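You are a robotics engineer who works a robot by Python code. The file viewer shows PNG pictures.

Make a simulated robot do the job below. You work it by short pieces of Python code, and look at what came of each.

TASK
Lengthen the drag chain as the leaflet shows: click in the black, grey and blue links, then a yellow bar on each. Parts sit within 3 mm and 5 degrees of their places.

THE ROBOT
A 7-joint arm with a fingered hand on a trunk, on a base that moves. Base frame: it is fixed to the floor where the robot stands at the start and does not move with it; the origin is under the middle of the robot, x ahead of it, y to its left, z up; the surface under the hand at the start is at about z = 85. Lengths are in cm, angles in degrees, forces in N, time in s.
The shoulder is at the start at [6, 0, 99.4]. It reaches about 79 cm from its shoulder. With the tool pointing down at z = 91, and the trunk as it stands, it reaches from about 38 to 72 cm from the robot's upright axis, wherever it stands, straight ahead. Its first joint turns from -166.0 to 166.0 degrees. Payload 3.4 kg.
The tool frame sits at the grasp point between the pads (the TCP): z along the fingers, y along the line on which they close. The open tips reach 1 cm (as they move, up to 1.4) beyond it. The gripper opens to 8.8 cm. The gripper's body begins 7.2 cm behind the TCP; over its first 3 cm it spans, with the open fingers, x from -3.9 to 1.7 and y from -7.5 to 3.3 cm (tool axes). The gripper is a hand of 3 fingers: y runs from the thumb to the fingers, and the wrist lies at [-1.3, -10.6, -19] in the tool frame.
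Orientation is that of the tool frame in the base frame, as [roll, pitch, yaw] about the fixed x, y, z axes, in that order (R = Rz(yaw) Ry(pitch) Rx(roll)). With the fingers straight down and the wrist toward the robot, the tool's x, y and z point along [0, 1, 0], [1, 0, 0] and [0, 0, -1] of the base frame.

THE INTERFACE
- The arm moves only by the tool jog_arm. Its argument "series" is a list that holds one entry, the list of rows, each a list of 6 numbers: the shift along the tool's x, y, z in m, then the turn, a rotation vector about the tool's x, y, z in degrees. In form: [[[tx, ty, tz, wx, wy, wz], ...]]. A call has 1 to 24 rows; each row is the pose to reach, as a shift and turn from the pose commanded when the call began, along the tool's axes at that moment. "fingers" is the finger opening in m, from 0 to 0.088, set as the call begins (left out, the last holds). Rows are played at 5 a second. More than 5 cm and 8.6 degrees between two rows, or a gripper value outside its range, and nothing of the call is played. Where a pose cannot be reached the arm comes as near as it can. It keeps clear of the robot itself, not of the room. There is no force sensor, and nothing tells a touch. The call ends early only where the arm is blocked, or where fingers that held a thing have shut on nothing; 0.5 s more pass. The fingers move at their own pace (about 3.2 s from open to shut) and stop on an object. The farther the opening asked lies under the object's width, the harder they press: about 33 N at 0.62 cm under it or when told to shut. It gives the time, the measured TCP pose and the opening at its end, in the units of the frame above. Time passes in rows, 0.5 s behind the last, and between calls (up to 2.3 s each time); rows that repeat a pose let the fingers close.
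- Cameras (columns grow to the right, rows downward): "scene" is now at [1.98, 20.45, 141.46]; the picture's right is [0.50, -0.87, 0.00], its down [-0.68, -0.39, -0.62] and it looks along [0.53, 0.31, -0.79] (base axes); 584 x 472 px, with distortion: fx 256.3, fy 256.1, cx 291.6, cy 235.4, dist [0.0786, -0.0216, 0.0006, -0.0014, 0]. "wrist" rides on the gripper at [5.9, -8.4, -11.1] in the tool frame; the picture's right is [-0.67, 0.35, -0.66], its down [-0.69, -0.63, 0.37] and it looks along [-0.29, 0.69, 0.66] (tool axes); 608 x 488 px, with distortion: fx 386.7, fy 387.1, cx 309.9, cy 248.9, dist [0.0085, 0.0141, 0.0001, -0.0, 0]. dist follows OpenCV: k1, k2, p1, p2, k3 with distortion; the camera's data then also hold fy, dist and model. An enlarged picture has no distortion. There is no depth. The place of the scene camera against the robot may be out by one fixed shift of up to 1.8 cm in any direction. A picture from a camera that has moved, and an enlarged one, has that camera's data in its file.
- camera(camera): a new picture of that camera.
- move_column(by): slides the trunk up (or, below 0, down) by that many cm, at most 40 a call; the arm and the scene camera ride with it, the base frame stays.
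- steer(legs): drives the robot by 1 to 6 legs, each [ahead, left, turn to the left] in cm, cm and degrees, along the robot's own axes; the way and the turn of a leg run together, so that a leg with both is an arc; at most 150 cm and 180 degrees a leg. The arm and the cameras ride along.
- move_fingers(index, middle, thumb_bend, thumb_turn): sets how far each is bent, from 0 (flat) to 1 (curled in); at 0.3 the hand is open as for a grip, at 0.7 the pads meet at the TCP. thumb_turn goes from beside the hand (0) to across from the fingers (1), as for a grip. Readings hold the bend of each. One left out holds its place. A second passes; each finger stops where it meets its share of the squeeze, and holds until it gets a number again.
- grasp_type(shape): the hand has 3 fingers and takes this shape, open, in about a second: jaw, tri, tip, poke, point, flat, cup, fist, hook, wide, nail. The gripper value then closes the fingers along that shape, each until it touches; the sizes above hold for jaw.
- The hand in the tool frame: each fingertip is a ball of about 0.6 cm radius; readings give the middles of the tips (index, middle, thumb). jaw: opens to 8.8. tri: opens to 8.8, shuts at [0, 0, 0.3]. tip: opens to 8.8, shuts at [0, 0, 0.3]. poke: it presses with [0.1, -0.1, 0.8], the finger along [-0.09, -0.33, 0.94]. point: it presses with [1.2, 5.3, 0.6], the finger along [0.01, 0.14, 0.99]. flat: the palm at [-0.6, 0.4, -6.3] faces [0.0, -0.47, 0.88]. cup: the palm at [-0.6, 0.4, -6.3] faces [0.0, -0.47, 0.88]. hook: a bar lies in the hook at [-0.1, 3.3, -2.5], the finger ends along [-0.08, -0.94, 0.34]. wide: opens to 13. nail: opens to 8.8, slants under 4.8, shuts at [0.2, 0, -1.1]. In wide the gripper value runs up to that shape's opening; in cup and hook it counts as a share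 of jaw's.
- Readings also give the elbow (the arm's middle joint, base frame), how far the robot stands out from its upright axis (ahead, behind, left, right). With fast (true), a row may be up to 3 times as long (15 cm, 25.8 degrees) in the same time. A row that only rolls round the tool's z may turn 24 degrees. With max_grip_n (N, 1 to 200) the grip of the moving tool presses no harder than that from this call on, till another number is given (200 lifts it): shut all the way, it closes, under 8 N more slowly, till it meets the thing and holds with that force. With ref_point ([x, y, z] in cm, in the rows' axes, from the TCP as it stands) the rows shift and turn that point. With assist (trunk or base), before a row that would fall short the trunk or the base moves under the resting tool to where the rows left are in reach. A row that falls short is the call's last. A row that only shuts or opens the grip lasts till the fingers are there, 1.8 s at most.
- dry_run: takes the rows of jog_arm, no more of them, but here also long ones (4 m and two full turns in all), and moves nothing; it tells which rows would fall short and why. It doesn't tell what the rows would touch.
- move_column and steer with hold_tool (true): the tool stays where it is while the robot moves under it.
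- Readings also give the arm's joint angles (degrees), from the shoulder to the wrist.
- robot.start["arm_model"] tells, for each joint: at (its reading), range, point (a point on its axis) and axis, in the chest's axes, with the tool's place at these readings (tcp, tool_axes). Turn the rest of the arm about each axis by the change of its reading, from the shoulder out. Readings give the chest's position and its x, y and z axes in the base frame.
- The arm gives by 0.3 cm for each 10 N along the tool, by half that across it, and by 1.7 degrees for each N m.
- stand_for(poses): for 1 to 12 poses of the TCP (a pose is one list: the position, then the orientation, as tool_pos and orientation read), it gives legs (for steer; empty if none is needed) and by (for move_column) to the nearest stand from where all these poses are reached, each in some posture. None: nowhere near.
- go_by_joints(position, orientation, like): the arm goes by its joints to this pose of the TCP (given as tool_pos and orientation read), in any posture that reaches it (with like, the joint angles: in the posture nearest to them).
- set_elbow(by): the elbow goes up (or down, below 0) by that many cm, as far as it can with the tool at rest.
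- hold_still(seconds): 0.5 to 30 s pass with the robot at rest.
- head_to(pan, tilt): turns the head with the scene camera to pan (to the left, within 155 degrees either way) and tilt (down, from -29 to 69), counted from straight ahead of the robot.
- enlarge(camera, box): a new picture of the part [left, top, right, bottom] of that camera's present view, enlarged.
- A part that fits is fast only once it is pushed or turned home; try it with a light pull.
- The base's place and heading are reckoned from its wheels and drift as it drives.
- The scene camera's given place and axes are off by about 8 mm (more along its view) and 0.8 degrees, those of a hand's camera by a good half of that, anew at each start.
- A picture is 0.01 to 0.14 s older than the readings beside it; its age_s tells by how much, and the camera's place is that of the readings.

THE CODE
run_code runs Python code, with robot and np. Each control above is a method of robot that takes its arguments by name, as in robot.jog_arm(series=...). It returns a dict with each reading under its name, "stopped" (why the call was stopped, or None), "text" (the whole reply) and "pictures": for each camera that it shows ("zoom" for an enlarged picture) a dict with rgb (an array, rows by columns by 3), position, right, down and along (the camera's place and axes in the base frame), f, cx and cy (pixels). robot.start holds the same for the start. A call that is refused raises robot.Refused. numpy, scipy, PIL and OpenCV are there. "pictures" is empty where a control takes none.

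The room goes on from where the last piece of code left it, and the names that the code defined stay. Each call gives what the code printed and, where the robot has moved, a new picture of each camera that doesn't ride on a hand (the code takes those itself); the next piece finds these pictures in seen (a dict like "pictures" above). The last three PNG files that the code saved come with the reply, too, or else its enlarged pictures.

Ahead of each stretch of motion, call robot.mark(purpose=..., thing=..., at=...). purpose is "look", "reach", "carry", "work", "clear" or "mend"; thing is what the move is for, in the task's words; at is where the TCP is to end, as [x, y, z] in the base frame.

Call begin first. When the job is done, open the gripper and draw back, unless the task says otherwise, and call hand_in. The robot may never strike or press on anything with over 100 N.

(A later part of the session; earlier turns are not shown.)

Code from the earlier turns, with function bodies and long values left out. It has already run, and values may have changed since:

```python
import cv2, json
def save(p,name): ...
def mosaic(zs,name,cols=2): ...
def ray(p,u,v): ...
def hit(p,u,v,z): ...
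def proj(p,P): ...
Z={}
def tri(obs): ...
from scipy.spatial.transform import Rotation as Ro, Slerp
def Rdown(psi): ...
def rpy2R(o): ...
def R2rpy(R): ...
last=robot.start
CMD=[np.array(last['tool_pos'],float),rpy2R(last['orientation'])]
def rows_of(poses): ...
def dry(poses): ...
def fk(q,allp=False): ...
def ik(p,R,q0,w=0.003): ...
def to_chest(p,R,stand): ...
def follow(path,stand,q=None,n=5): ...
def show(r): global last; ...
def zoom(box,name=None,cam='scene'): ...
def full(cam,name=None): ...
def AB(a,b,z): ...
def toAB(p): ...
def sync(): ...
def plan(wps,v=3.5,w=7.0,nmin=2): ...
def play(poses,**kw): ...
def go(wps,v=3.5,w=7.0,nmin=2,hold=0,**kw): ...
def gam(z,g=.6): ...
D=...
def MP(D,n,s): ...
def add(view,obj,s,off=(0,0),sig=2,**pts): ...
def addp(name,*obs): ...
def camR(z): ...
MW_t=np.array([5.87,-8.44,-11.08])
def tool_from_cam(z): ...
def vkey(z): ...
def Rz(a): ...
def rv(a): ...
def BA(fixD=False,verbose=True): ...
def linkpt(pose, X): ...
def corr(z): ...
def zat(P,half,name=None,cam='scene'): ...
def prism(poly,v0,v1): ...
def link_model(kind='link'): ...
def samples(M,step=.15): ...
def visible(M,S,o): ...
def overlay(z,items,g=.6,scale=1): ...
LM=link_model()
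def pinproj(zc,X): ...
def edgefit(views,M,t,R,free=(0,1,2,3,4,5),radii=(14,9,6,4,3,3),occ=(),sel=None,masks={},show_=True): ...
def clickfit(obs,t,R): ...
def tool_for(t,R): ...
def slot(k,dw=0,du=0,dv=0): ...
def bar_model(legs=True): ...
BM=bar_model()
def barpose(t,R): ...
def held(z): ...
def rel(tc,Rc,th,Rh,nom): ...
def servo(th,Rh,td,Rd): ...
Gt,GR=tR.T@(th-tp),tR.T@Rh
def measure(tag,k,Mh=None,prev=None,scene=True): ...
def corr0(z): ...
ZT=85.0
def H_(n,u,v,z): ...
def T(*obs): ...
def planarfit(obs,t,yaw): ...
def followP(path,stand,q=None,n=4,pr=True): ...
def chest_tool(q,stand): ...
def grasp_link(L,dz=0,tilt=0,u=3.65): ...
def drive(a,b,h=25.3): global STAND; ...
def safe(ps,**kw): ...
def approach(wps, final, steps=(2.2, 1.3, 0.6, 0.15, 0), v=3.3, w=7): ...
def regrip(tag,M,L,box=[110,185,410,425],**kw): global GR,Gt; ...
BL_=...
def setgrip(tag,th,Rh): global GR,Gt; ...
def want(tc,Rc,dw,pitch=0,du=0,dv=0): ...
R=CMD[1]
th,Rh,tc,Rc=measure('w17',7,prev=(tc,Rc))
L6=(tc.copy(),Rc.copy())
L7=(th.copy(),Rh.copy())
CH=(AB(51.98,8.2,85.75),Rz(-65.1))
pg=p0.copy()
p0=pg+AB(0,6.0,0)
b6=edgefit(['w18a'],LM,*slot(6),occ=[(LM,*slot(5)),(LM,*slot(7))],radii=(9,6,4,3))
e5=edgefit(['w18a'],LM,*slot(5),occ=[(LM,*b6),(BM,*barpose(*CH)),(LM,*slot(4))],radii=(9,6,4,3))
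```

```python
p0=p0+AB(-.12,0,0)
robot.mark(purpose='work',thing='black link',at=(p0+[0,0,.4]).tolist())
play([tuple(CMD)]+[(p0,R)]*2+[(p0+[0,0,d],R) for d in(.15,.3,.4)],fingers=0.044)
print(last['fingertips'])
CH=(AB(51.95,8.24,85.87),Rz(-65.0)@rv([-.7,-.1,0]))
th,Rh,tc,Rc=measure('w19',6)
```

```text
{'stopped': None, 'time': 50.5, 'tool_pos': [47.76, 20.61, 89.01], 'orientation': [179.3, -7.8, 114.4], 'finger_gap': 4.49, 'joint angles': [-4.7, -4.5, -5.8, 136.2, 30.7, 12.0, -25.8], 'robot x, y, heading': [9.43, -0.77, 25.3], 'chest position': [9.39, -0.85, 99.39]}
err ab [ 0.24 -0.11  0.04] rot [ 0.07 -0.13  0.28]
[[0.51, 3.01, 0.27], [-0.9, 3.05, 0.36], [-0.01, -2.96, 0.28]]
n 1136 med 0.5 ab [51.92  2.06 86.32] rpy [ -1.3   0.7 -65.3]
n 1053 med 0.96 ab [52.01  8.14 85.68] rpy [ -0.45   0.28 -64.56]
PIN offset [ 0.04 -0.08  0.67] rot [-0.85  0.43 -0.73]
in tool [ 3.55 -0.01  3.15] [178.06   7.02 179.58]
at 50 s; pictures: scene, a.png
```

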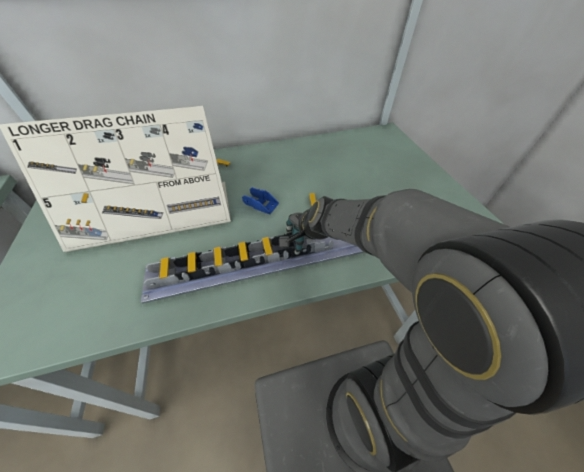

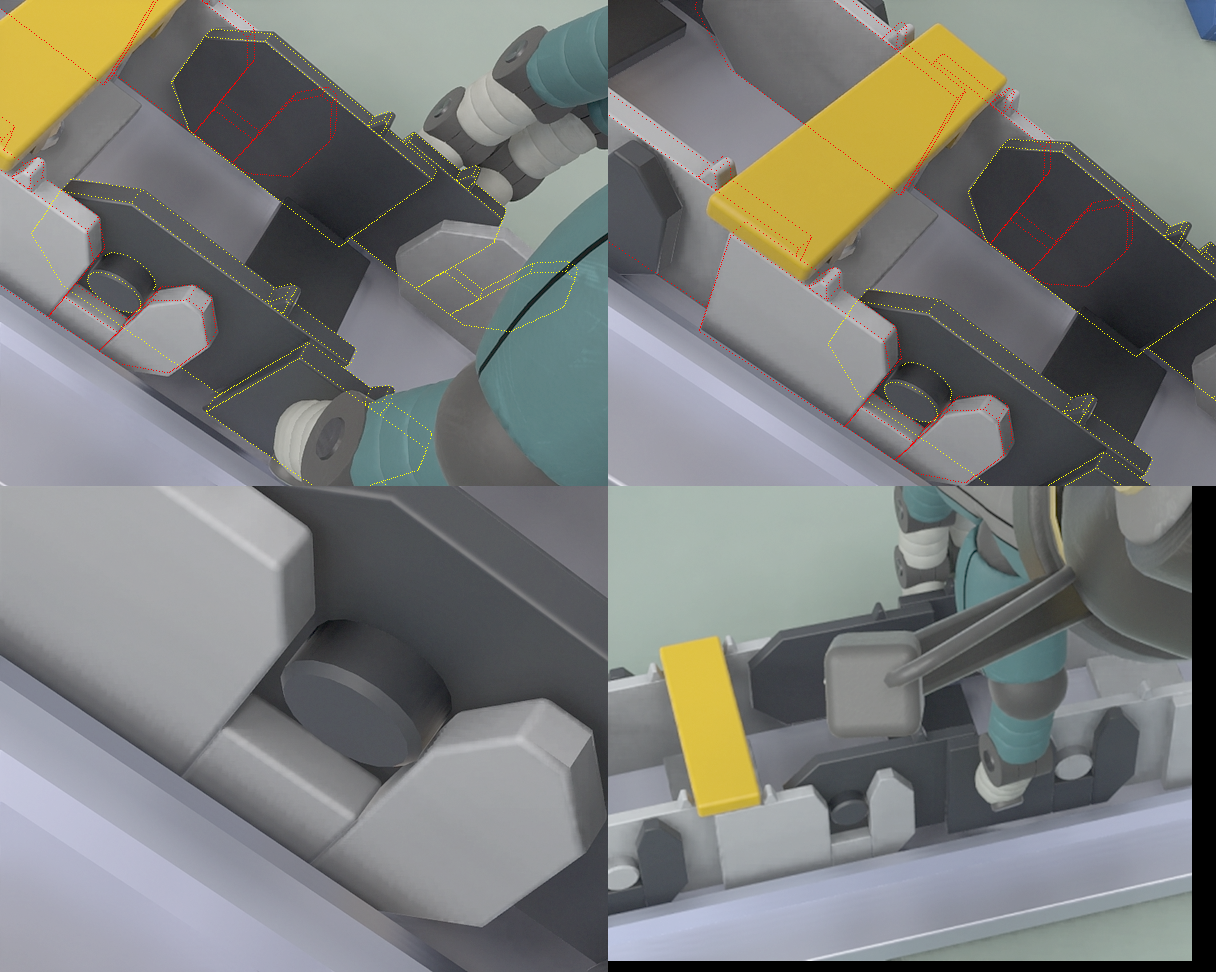

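```python
zat(slot(7,1.7,3,-1)[0],26,'s19g');zoom([290,260,490,488],'w19g','wrist')
g7=(th+Rh@[D['P']-.03,0,0],Rh)
g7s=edgefit(['s19g'],LM,*g7,free=(0,1,3,4),occ=[(LM,th,Rh)],radii=(9,6,4,3),sel=lambda S:S[:,1]<0)
mosaic([overlay(Z['s19g'],[(LM,*g7,(255,0,0)),(LM,th,Rh,(255,255,0))]),overlay(Z['w19g'],[(LM,*g7,(255,0,0))]),gam(Z['s19g']),overlay(Z['w19h'],[(LM,*g7,(255,0,0))])],'a.png')
```

```text
n 560 med 0.46 ab [51.72 -3.67 86.33] rpy [ -1.48   2.14 -65.3 ]
at 50 s; pictures: a.png
```

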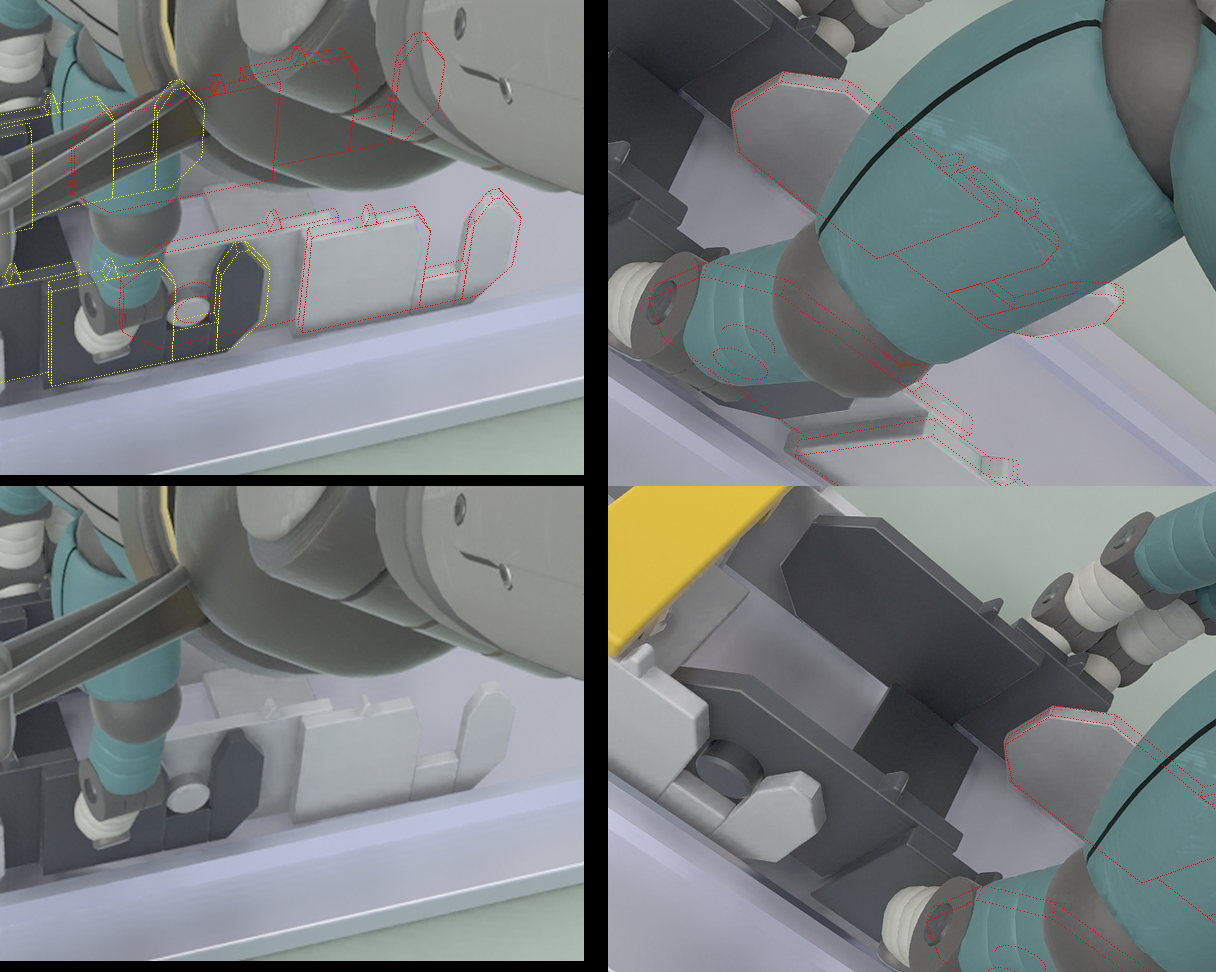

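```python
setgrip('w19',th,Rh)
robot.mark(purpose='mend',thing='black link',at=(p0+[0,0,2.3]).tolist())
play([(p0+[0,0,d],R) for d in(.9,1.8,2.8,3.6,4.0,3.8,3.3,2.8,2.3)])
th,Rh,tc,Rc=measure('w20',6)
```

```text
{'stopped': None, 'time': 52.9, 'tool_pos': [47.75, 20.7, 90.9], 'orientation': [179.4, -7.8, 114.4], 'finger_gap': 4.49, 'joint angles': [-2.3, -7.0, -3.3, 134.6, 23.0, 15.7, -17.7], 'robot x, y, heading': [9.43, -0.77, 25.3], 'chest position': [9.39, -0.85, 99.38]}
err ab [ 0.27 -0.02  0.03] rot [ 0.17 -0.13  0.28]
n 1245 med 0.51 ab [51.93  2.39 88.35] rpy [ -0.95   3.12 -64.32]
n 1493 med 0.5 ab [52.09  8.28 85.69] rpy [ -0.53   0.25 -65.29]
PIN offset [-0.08 -0.11  2.68] rot [-0.44  2.86  1.  ]
in tool [ 3.64 -0.06  3.04] [178.27   4.75 178.71]
at 53 s; pictures: scene, a.png
```

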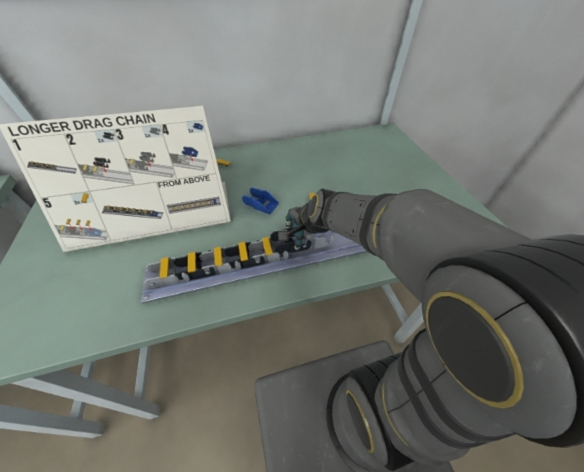

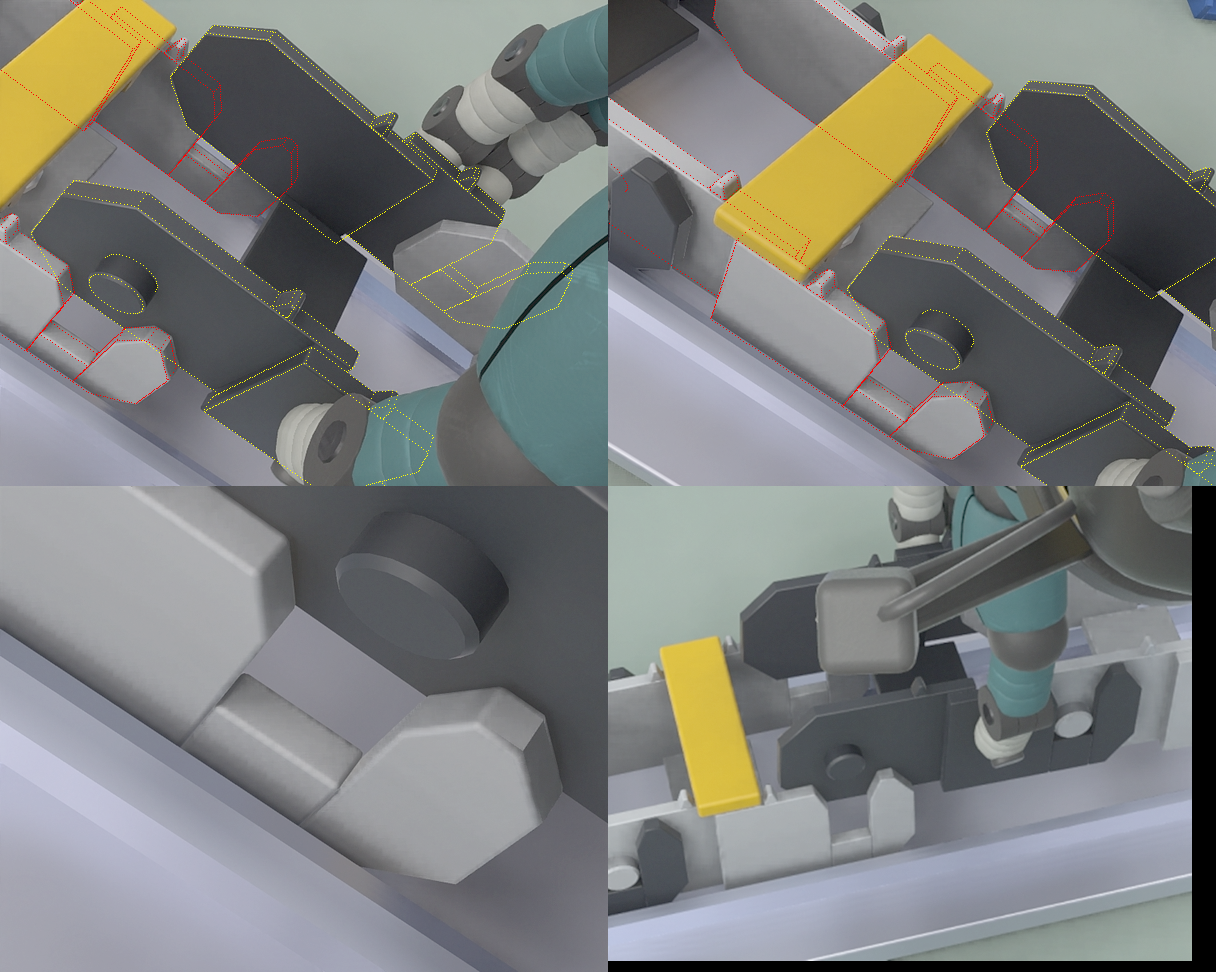

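```python
setgrip('w20',th,Rh)
p0,R=servo(th,Rh,*want(tc,Rz(-65.0),0.08,0.0,0,-.03));print(toAB(p0),R2rpy(R))
robot.mark(purpose='mend',thing='black link',at=p0.tolist())
Rm=Slerp([0,1],Ro.from_matrix([CMD[1],R]))(.5).as_matrix()
play([((CMD[0]+p0+[0,0,2.])/2,Rm)]+[(p0+[0,0,d],R) for d in(1.8,1.3,.85,.5,.2,-.05,-.25,-.4,-.5)])
print(last['fingertips'])
th,Rh,tc,Rc=measure('w21',6,prev=(tc,Rc))
```

```text
[51.76 -1.67 88.5 ] [178.59  -4.82 114.06]
{'stopped': None, 'time': 55.5, 'tool_pos': [47.8, 20.6, 88.36], 'orientation': [178.2, -5.0, 114.3], 'finger_gap': 4.66, 'joint angles': [-1.1, -3.9, -0.1, 136.9, 17.9, 8.6, -13.0], 'robot x, y, heading': [9.43, -0.77, 25.3], 'chest position': [9.49, -0.9, 99.28]}
err ab [ 0.26 -0.13  0.36] rot [-0.37  0.19 -0.23]
[[0.39, 3.01, 0.35], [-0.87, 3.03, 0.33], [-0.01, -3.12, 0.2]]
n 1104 med 0.52 ab [51.88  2.08 85.89] rpy [ -0.77  -0.98 -65.85]
n 995 med 0.63 ab [52.1   8.07 85.71] rpy [ -0.24  -0.62 -65.51]
PIN offset [-0.05 -0.12  0.12] rot [-0.53 -0.36 -0.34]
in tool [ 3.65 -0.1   2.95] [177.66   5.83 179.82]
at 55 s; pictures: scene, a.png
```

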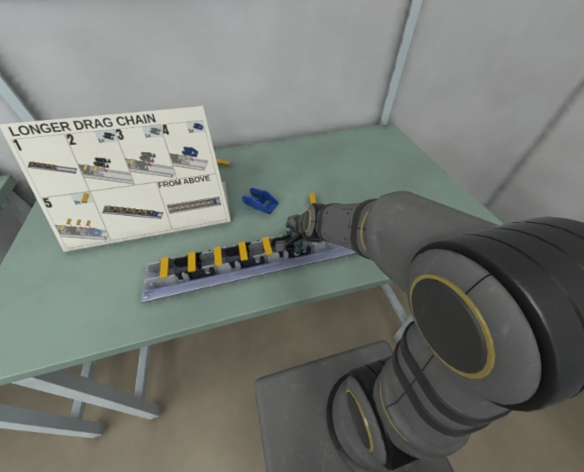

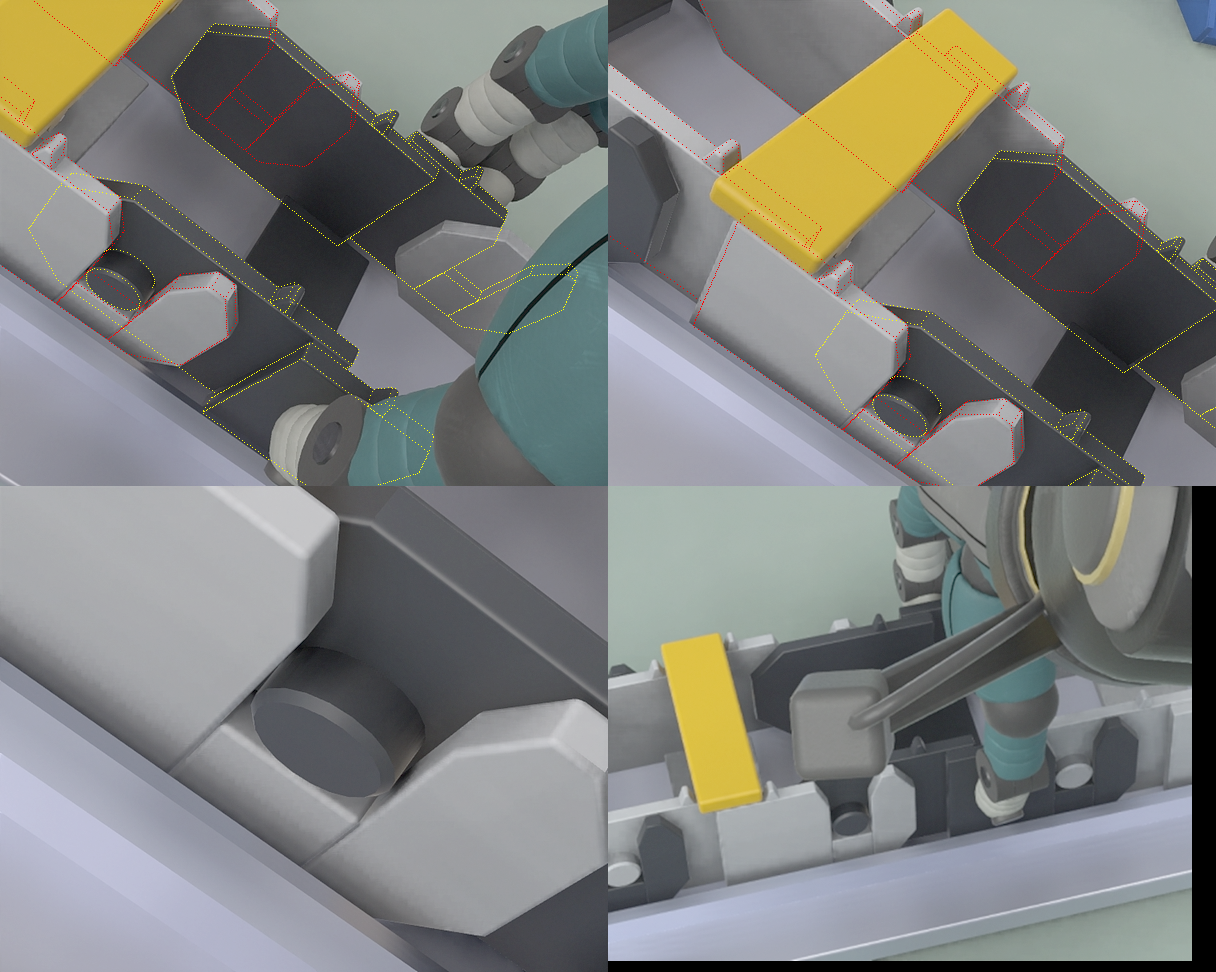

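```python
robot.mark(purpose='work',thing='black link',at=(p0+[0,0,.22]).tolist())
play([(p0+[0,0,d],R) for d in(-.15,.08,.22)])
print(last['fingertips'])
th,Rh,tc,Rc=measure('w22',6,prev=(tc,Rc))
```

```text
{'stopped': None, 'time': 56.7, 'tool_pos': [47.61, 20.72, 88.65], 'orientation': [178.7, -5.0, 114.2], 'finger_gap': 4.61, 'joint angles': [-0.4, -4.4, 0.7, 136.9, 16.0, 9.2, -10.8], 'robot x, y, heading': [9.43, -0.77, 25.3], 'chest position': [9.48, -1.0, 99.3]}
err ab [ 0.14  0.06 -0.07] rot [ 0.12  0.19 -0.13]
[[0.39, 3.01, 0.35], [-0.87, 3.03, 0.33], [-0.01, -3.12, 0.2]]
n 1130 med 0.56 ab [51.88  2.14 85.77] rpy [ -0.85  -1.08 -65.76]
n 916 med 0.8 ab [52.06  8.21 85.63] rpy [ -0.36   0.26 -64.94]
PIN offset [-0.02 -0.14  0.16] rot [-0.5  -1.33 -0.84]
in tool [ 3.6  -0.09  3.08] [177.85   6.   179.74]
at 57 s; pictures: scene, a.png
```

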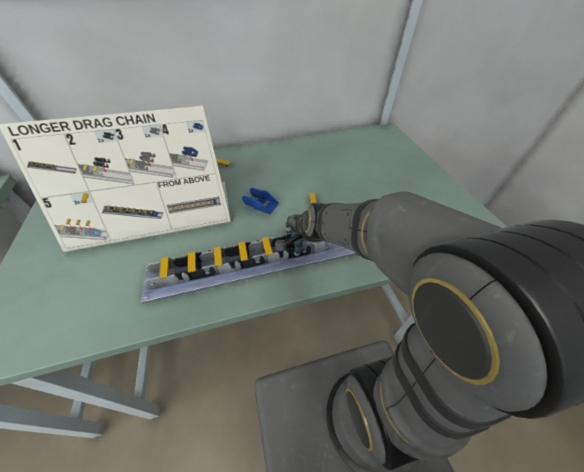

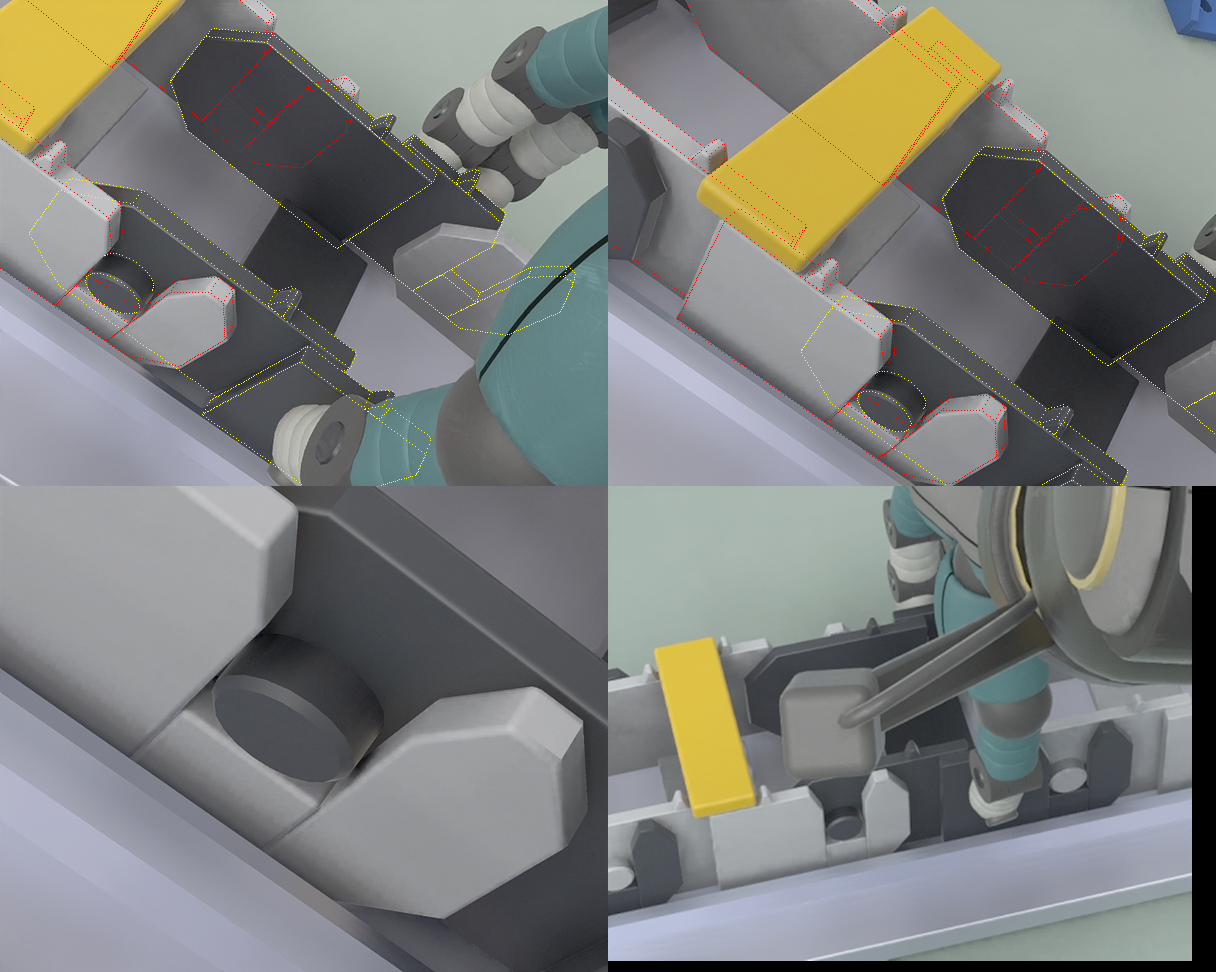

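```python
def rewarp(z,ref):
    Hm=np.array([[ref['f'],0,ref['cx']],[0,ref['f'],ref['cy']],[0,0,1]])@np.linalg.inv(np.array([[z['f'],0,z['cx']],[0,z['f'],z['cy']],[0,0,1]]))
    return cv2.warpPerspective(gam(z),Hm,ref['rgb'].shape[1::-1])
def shift(a,b,boxes,m=25):
    A=gam(Z[a]);B=rewarp(Z[b],Z[a])
    for n,(x0,y0,x1,y1) in boxes.items():
        X0,Y0=max(0,x0-m),max(0,y0-m)
        r=cv2.matchTemplate(cv2.resize(B[Y0:y1+m,X0:x1+m],None,fx=4,fy=4),cv2.resize(A[y0:y1,x0:x1],None,fx=4,fy=4),cv2.TM_CCOEFF_NORMED)
        _,mx,_,l=cv2.minMaxLoc(r);print(n,l[0]/4+X0-x0,l[1]/4+Y0-y0,round(mx,2))
    return A,B
A,B=shift('w21s','w22s',dict(bar=(50,145,160,330),fork=(262,300,310,375),pin=(226,320,258,350),greypin=(440,235,535,320),greyend=(545,215,580,290)))
A2,B2=shift('w21p','w22p',dict(block=(170,225,260,300),tip=(400,210,600,450),pin=(262,180,380,290)),m=40)
mosaic([A,B,A2,B2],'a.png')
```

```text
bar 0.5 1.25 1.0
fork 0.75 1.5 0.99
pin 0.5 1.5 0.99
greypin 1.0 1.25 0.99
greyend 1.0 1.5 0.98
block 1.0 9.5 0.99
tip -4.25 10.75 0.98
pin 0.75 10.75 0.99
at 57 s; pictures: a.png
```

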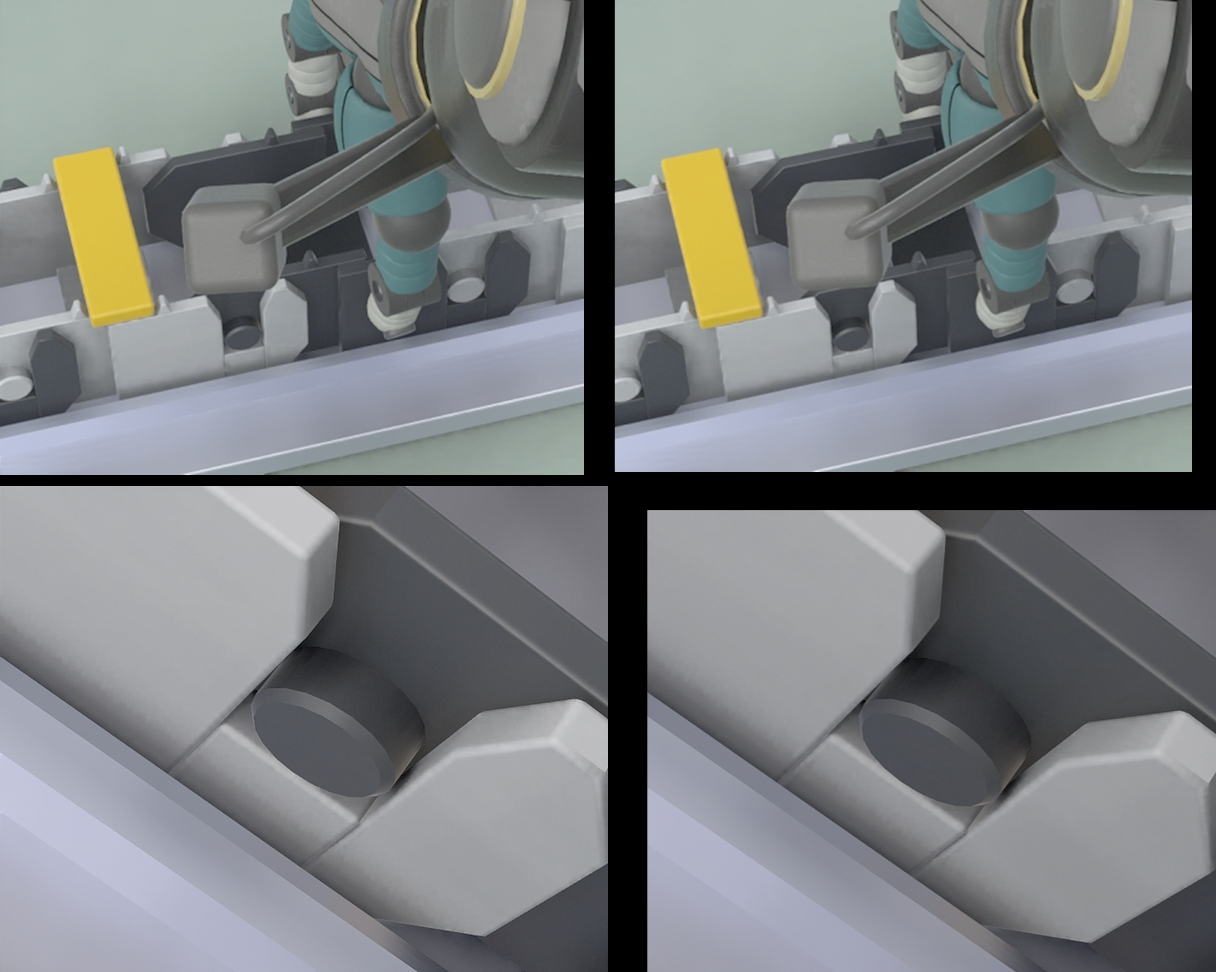

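```python
play([(p0+[0,0,d],R) for d in(.38,)])
print(last['fingertips'])
th,Rh,tc,Rc=measure('w23',6,prev=(tc,Rc))
A,B=shift('w21s','w23s',dict(bar=(50,145,160,330),fork=(262,300,310,375),pin=(226,320,258,350),greypin=(440,235,535,320),greyend=(545,215,580,290),cam=(190,190,275,280)))
```

```text
{'stopped': None, 'time': 57.5, 'tool_pos': [47.6, 20.69, 88.69], 'orientation': [178.7, -5.0, 114.2], 'finger_gap': 4.73, 'joint angles': [-0.4, -4.5, 0.6, 136.9, 16.1, 9.4, -11.0], 'robot x, y, heading': [9.43, -0.76, 25.3], 'chest position': [9.49, -0.97, 99.31]}
err ab [ 0.12  0.04 -0.19] rot [ 0.12  0.19 -0.13]
[[0.39, 3.01, 0.35], [-0.87, 3.03, 0.33], [-0.03, -3.09, 0.31]]
n 1145 med 0.55 ab [51.96  2.17 85.8 ] rpy [ -0.86  -1.11 -65.77]
n 938 med 0.58 ab [52.03  8.25 85.78] rpy [ -0.94   0.41 -64.95]
PIN offset [-0.01 -0.04  0.06] rot [ 0.07 -1.51 -0.84]
in tool [ 3.62 -0.08  3.16] [177.9    6.01 179.73]
bar 1.0 1.5 1.0
fork 1.5 1.5 0.99
pin 1.25 1.5 0.99
greypin 1.75 1.25 0.99
greyend 1.75 1.25 0.98
cam -0.75 -7.5 0.99
at 57 s; pictures: scene, a.png
```

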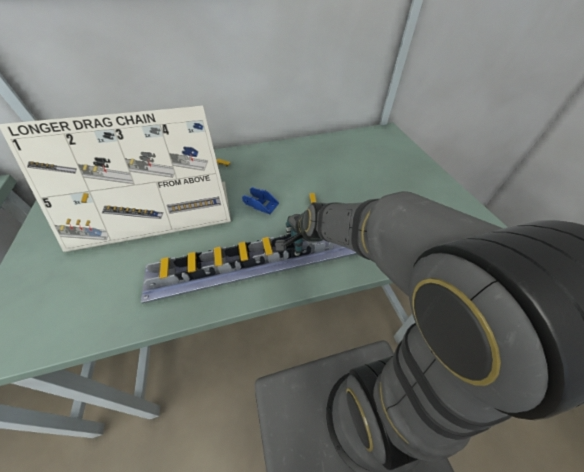

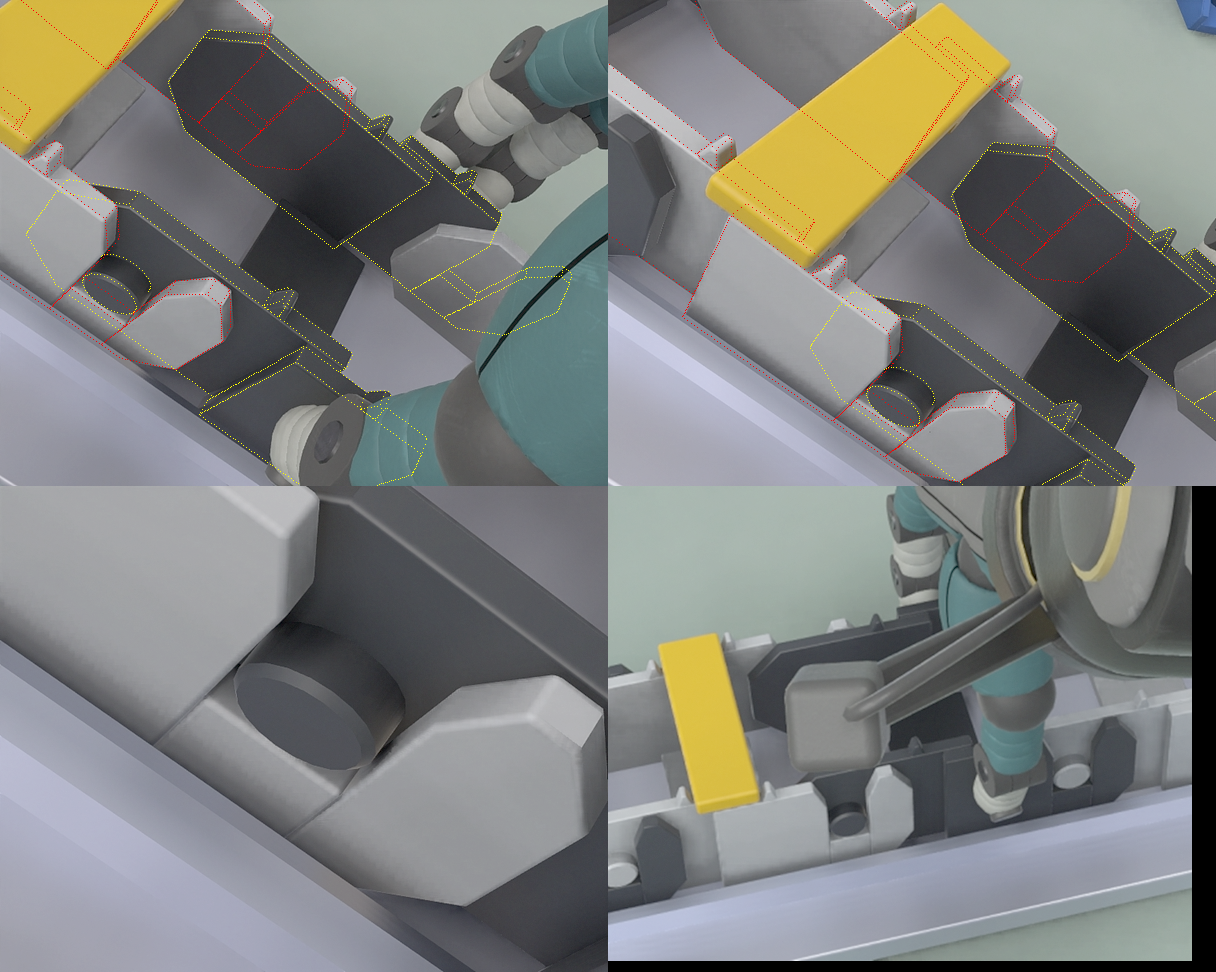

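```python
zat(slot(7,2,2,0)[0],30,'s23')
A,B=shift('w16s','s23',dict(L5tip=(40,318,92,400),blackplate=(115,285,215,395),blacktip=(268,265,312,365),trayedge=(150,400,500,460)))
mosaic([A,B,(A//2+B//2),gam(zat(slot(7,1,5,-2)[0],18))],'a.png')
```

```text
L5tip 1.25 0.5 0.99
blackplate 1.0 2.25 0.37
blacktip 1.5 2.25 0.95
trayedge 24.5 -5.0 0.87
at 57 s; pictures: a.png
```

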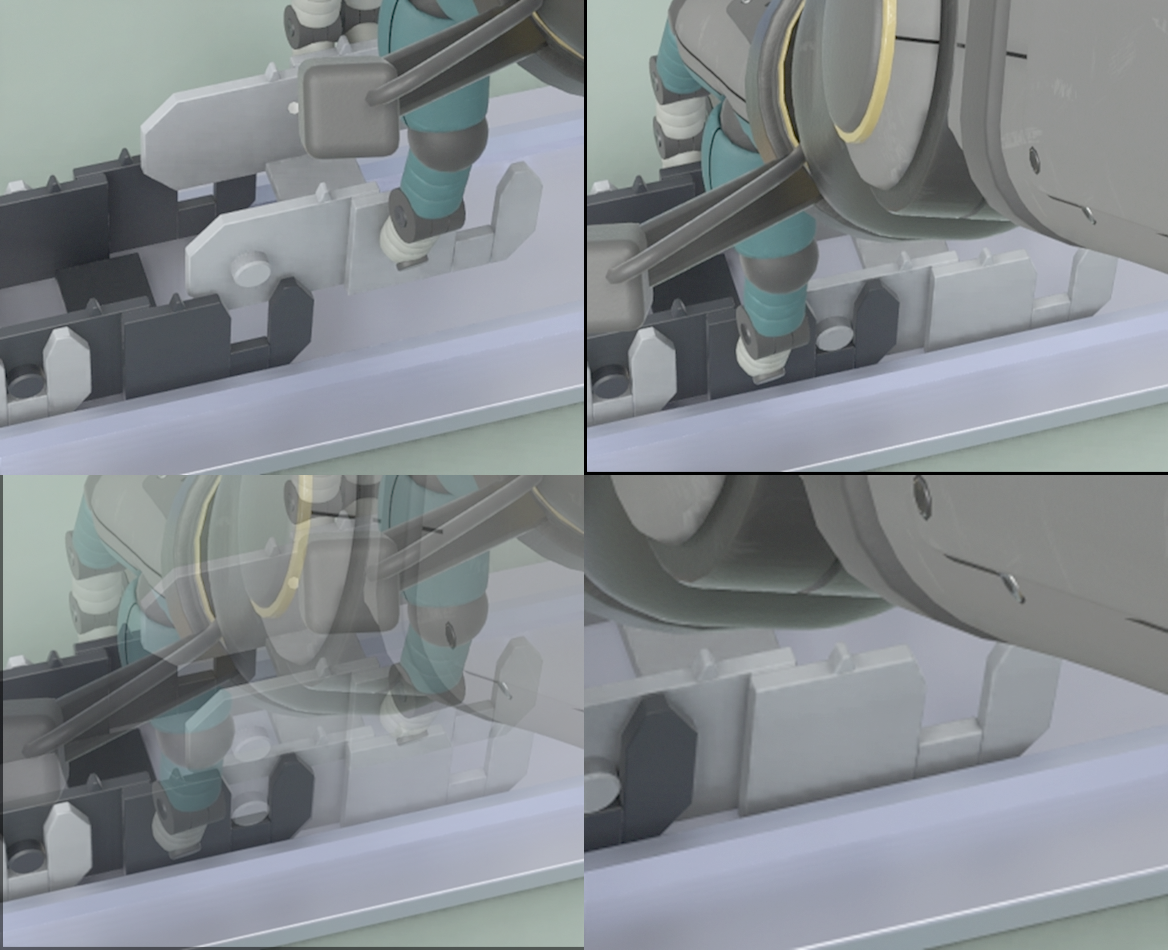

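```python
p=AB(52.5,-1,97)
robot.mark(purpose='clear',thing='black link',at=p.tolist())
c0=(CMD[0].copy(),CMD[1].copy());CMD[0]=p0+[0,0,.14]
rest=plan([(CMD[0]+[0,0,3.5],CMD[1]),(p,Rdown(24)@rv([0,9,0]))],v=2.5);CMD[0]=c0[0]
play([(p0+[0,0,.14],R)]*3+rest,fingers=0.068)
save(full('wrist','w24'),'w.png');zoom([0,200,330,488],'w24a','wrist');zat(slot(6,1.7,4,0)[0],42,'s24')
```

```text
{'stopped': None, 'time': 59.9, 'tool_pos': [48.1, 21.62, 97.09], 'orientation': [179.9, -9.0, 114.0], 'finger_gap': 7.08, 'joint angles': [1.3, -11.5, 0.9, 126.4, 14.4, 28.3, -6.3], 'robot x, y, heading': [9.43, -0.77, 25.3], 'chest position': [9.47, -1.0, 99.31]}
err ab [ 0.23 -0.01  0.09] rot [-0.1  0.   0. ]
at 60 s; pictures: scene, w.png
```

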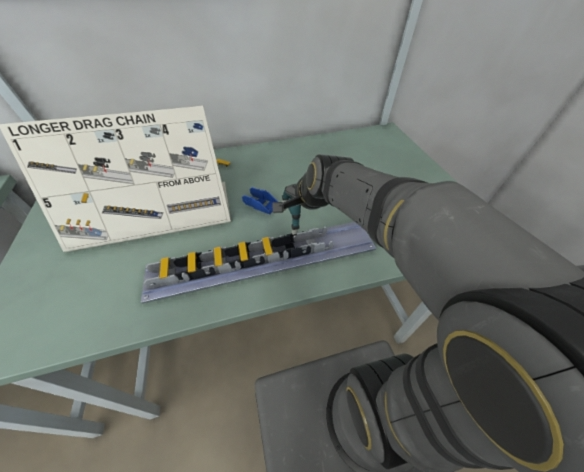

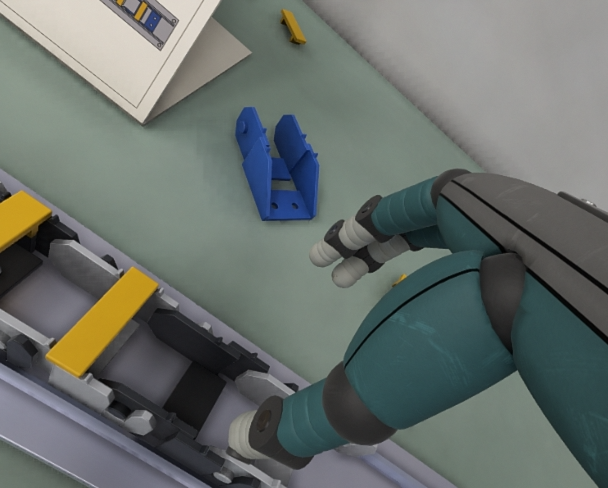

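```python
CH=(AB(51.97,8.22,85.8),Rz(-65.05))
def chainfit(views,ks,free=(0,1,2,3,4,5),radii=(9,6,4,3,2,2),bars=(4,5)):
    out={}
    for k in ks:
        oc=[(LM,*slot(j)) for j in(k-1,k+1) if j<=max(ks)]+[(BM,*barpose(*slot(j))) for j in bars]
        out[k]=edgefit(views,LM if k<8 else BLM,*slot(k),occ=oc,free=free,radii=radii)
    return out
o1=chainfit(['w24a'],[5,6,7]);o2=chainfit(['s24'],[5,6,7],free=(0,1,4,5))
mosaic([overlay(Z['w24a'],[(LM,*o1[k],c) for k,c in zip(o1,[(255,0,0),(255,255,0),(255,0,0)])]),overlay(Z['s24'],[(LM,*o2[k],c) for k,c in zip(o2,[(255,0,0),(255,255,0),(255,0,0)])]),gam(Z['w24a']),gam(Z['s24'])],'a.png')
```

```text
n 746 med 0.49 ab [52.06  8.21 85.68] rpy [ -0.86   0.53 -65.38]
n 977 med 0.44 ab [51.98  2.2  85.71] rpy [ -0.8    0.57 -65.33]
n 306 med 0.34 ab [51.88 -3.79 85.73] rpy [ -0.09   0.56 -65.73]
n 694 med 0.5 ab [51.92  8.3  85.83] rpy [ -1.19   0.56 -64.89]
n 882 med 0.44 ab [51.88  2.23 85.83] rpy [ -1.04   0.48 -65.22]
n 1053 med 0.45 ab [51.81 -3.77 85.82] rpy [ -0.79   0.36 -65.82]
at 60 s; pictures: a.png
```

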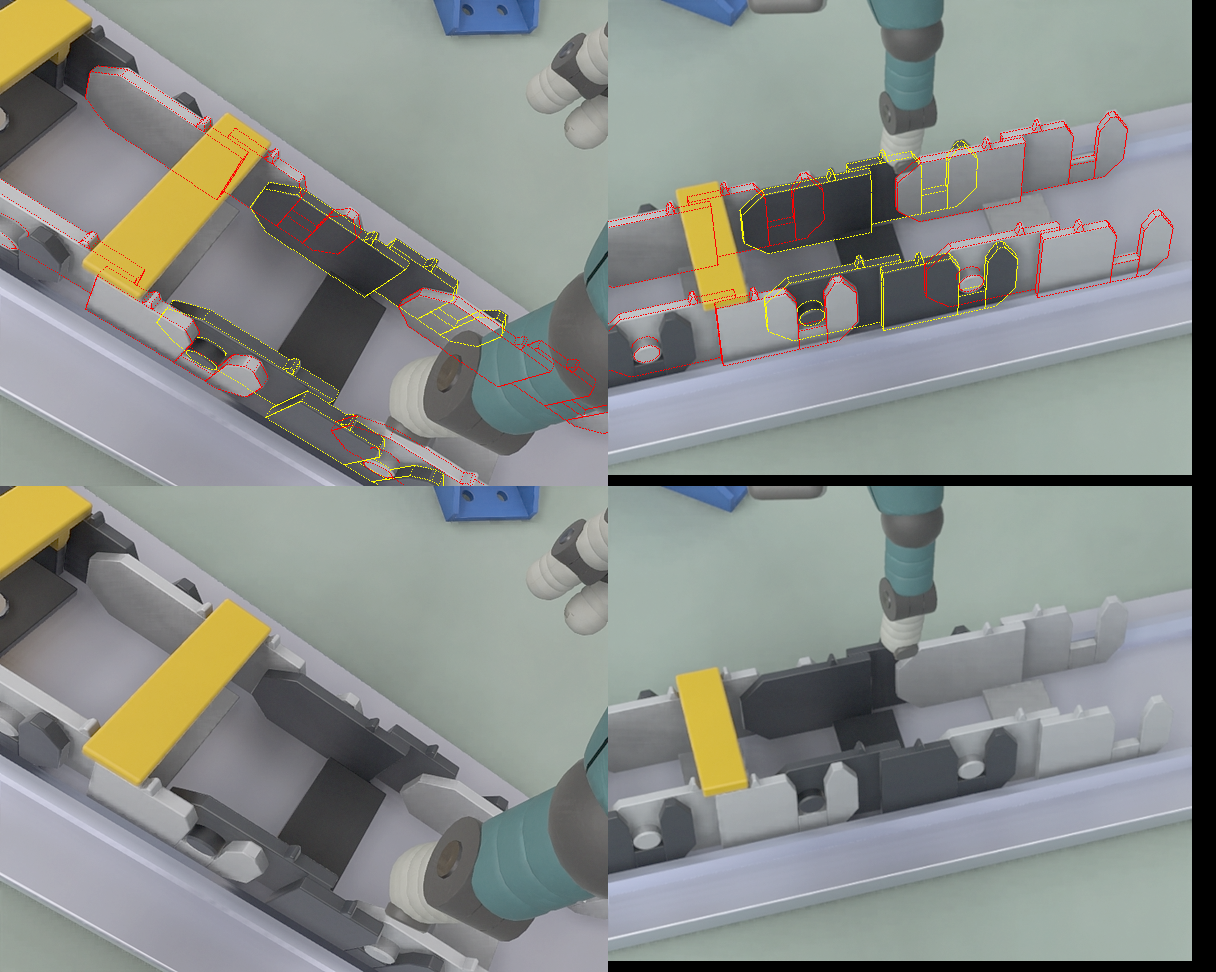

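```python
zoom([205,102,355,225],'w24_blue','wrist');zoom([240,0,340,80],'w24_bar2','wrist')
def onplane(n,u,v,L,vv):
    o,d=ray(corr(Z[n]),u,v);o=L[1].T@(o-L[0]);d=L[1].T@d;return o+d*(vv-o[1])/d[1]
print(onplane('s11_blue',255,262,BL_,-2.675),onplane('s11_blue',399,388,BL_,-2.675),onplane('s11_blue',400,406,BL_,-2.675),onplane('s11_blue',384,118,BL_,2.675),onplane('s11_blue',514,240,BL_,2.675))
D['ub']=float(onplane('s11_blue',384,118,BL_,2.675)[0]);D['ue']=float(onplane('s11_blue',400,406,BL_,-2.675)[0])
BLM=link_model('end')
BL2=edgefit(['w24_blue'],BLM,*BL_,free=(0,1,5),radii=(20,14,9,6,4,3));print(toAB(BL_[0]),R2rpy(BL_[1]))
mosaic([overlay(Z['w24_blue'],[(BLM,*BL2,(255,255,0))]),Z['w24_bar2']],'a.png')
for tilt in (15,20):
    g=grasp_link(BL2,0,tilt,3.75);print(toAB(g[0]),'cam',toAB(g[0]+g[1]@MW_t),'wrist',toAB(g[0]+g[1]@[-1.3,-10.6,-19]))
full('scene','s24f')
print(H_('w24',143,125,ZT),H_('w24',251,53,ZT));T(('s11',174,128),('s1',244.5,94.5),('s24f',204,106))
```

```text
[ 4.76 -2.67  3.22] [ 8.45 -2.67  0.47] [ 8.36 -2.67 -0.28] [4.97 2.67 3.32] [8.45 2.67 0.51]
n 948 med 0.82 ab [74.85  5.87 85.  ] rpy [   0.      0.   -107.03]
[74.83  5.94 85.  ] [   0.      0.   -107.21]
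[72.32  3.09 87.7 ] cam [67.97 10.85 99.92] wrist [ 60.33   5.67 105.72]
[72.32  3.09 87.7 ] cam [ 67.24  10.05 100.12] wrist [ 59.29   4.52 105.11]
[67.54 13.23 85.  ] [86.62 12.99 85.  ]
[ 82.69  13.01 111.13] [0.09, 0.07, 0.14]
at 60 s; pictures: a.png
```

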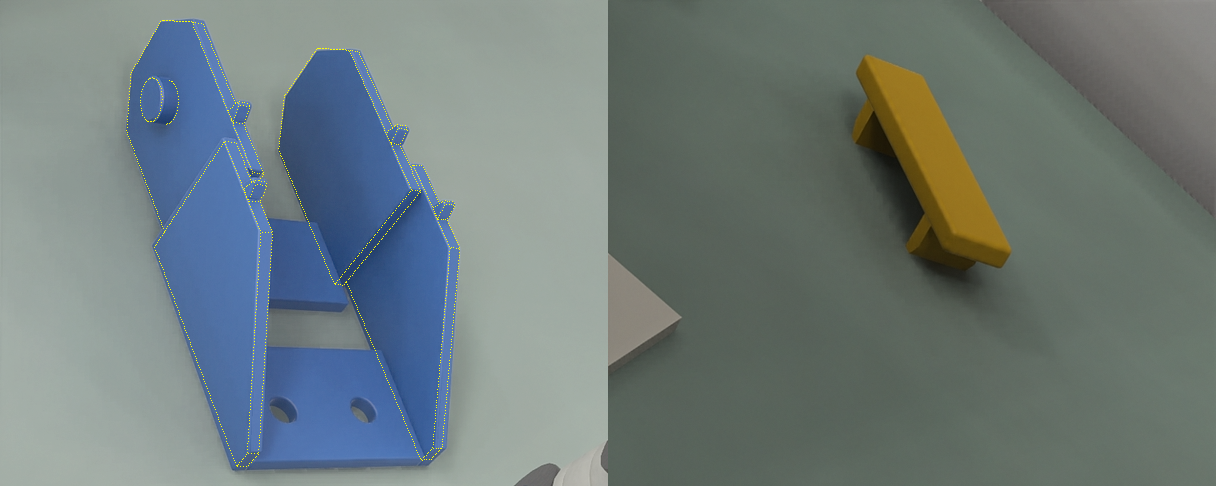

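```python
D['ue']=8.48;D['ub']=4.9;BLM=link_model('end');BL2=edgefit(['w24_blue'],BLM,*BL2,free=(0,1,5),radii=(6,4,3))
g=grasp_link(BL2,0,8,3.7);g=(g[0]+AB(-.15,.05,0),g[1])
robot.mark(purpose='reach',thing='blue link',at=g[0].tolist())
ps=approach([(g[0]+AB(-1.5,0,6),g[1]),(g[0]+[0,0,3.3],g[1])],g)
if safe(ps):
    full('wrist','w25');zoom([110,185,410,425],'w25h','wrist')
    t,R=edgefit(['w25h'],BLM,*BL2);tp,tR=tool_from_cam(Z['w25']);print('TCP in link',R.T@(tp-t),R2rpy(tR.T@R))
    mosaic([overlay(Z['w25h'],[(BLM,t,R,(255,255,0))]),zat(g[0],40)],'a.png')
```

```text
n 988 med 0.93 ab [74.85  5.87 85.  ] rpy [   0.      0.   -107.19]
{'stopped': None, 'time': 63.4, 'tool_pos': [64.14, 33.67, 87.56], 'orientation': [-179.8, -7.9, 72.9], 'finger_gap': 7.08, 'joint angles': [-13.9, 41.5, 0.6, 73.9, -39.9, 44.0, 83.6], 'robot x, y, heading': [9.43, -0.77, 25.3], 'chest position': [9.51, -0.96, 99.31]}
err ab [ 0.18 -0.16 -0.14] rot [ 0.21 -0.1  -0.09]
n 794 med 0.56 ab [74.85  5.9  84.88] rpy [  -0.72   -1.3  -108.03]
TCP in link [3.74 0.11 2.55] [ 179.67    9.11 -179.11]
at 63 s; pictures: scene, a.png
```

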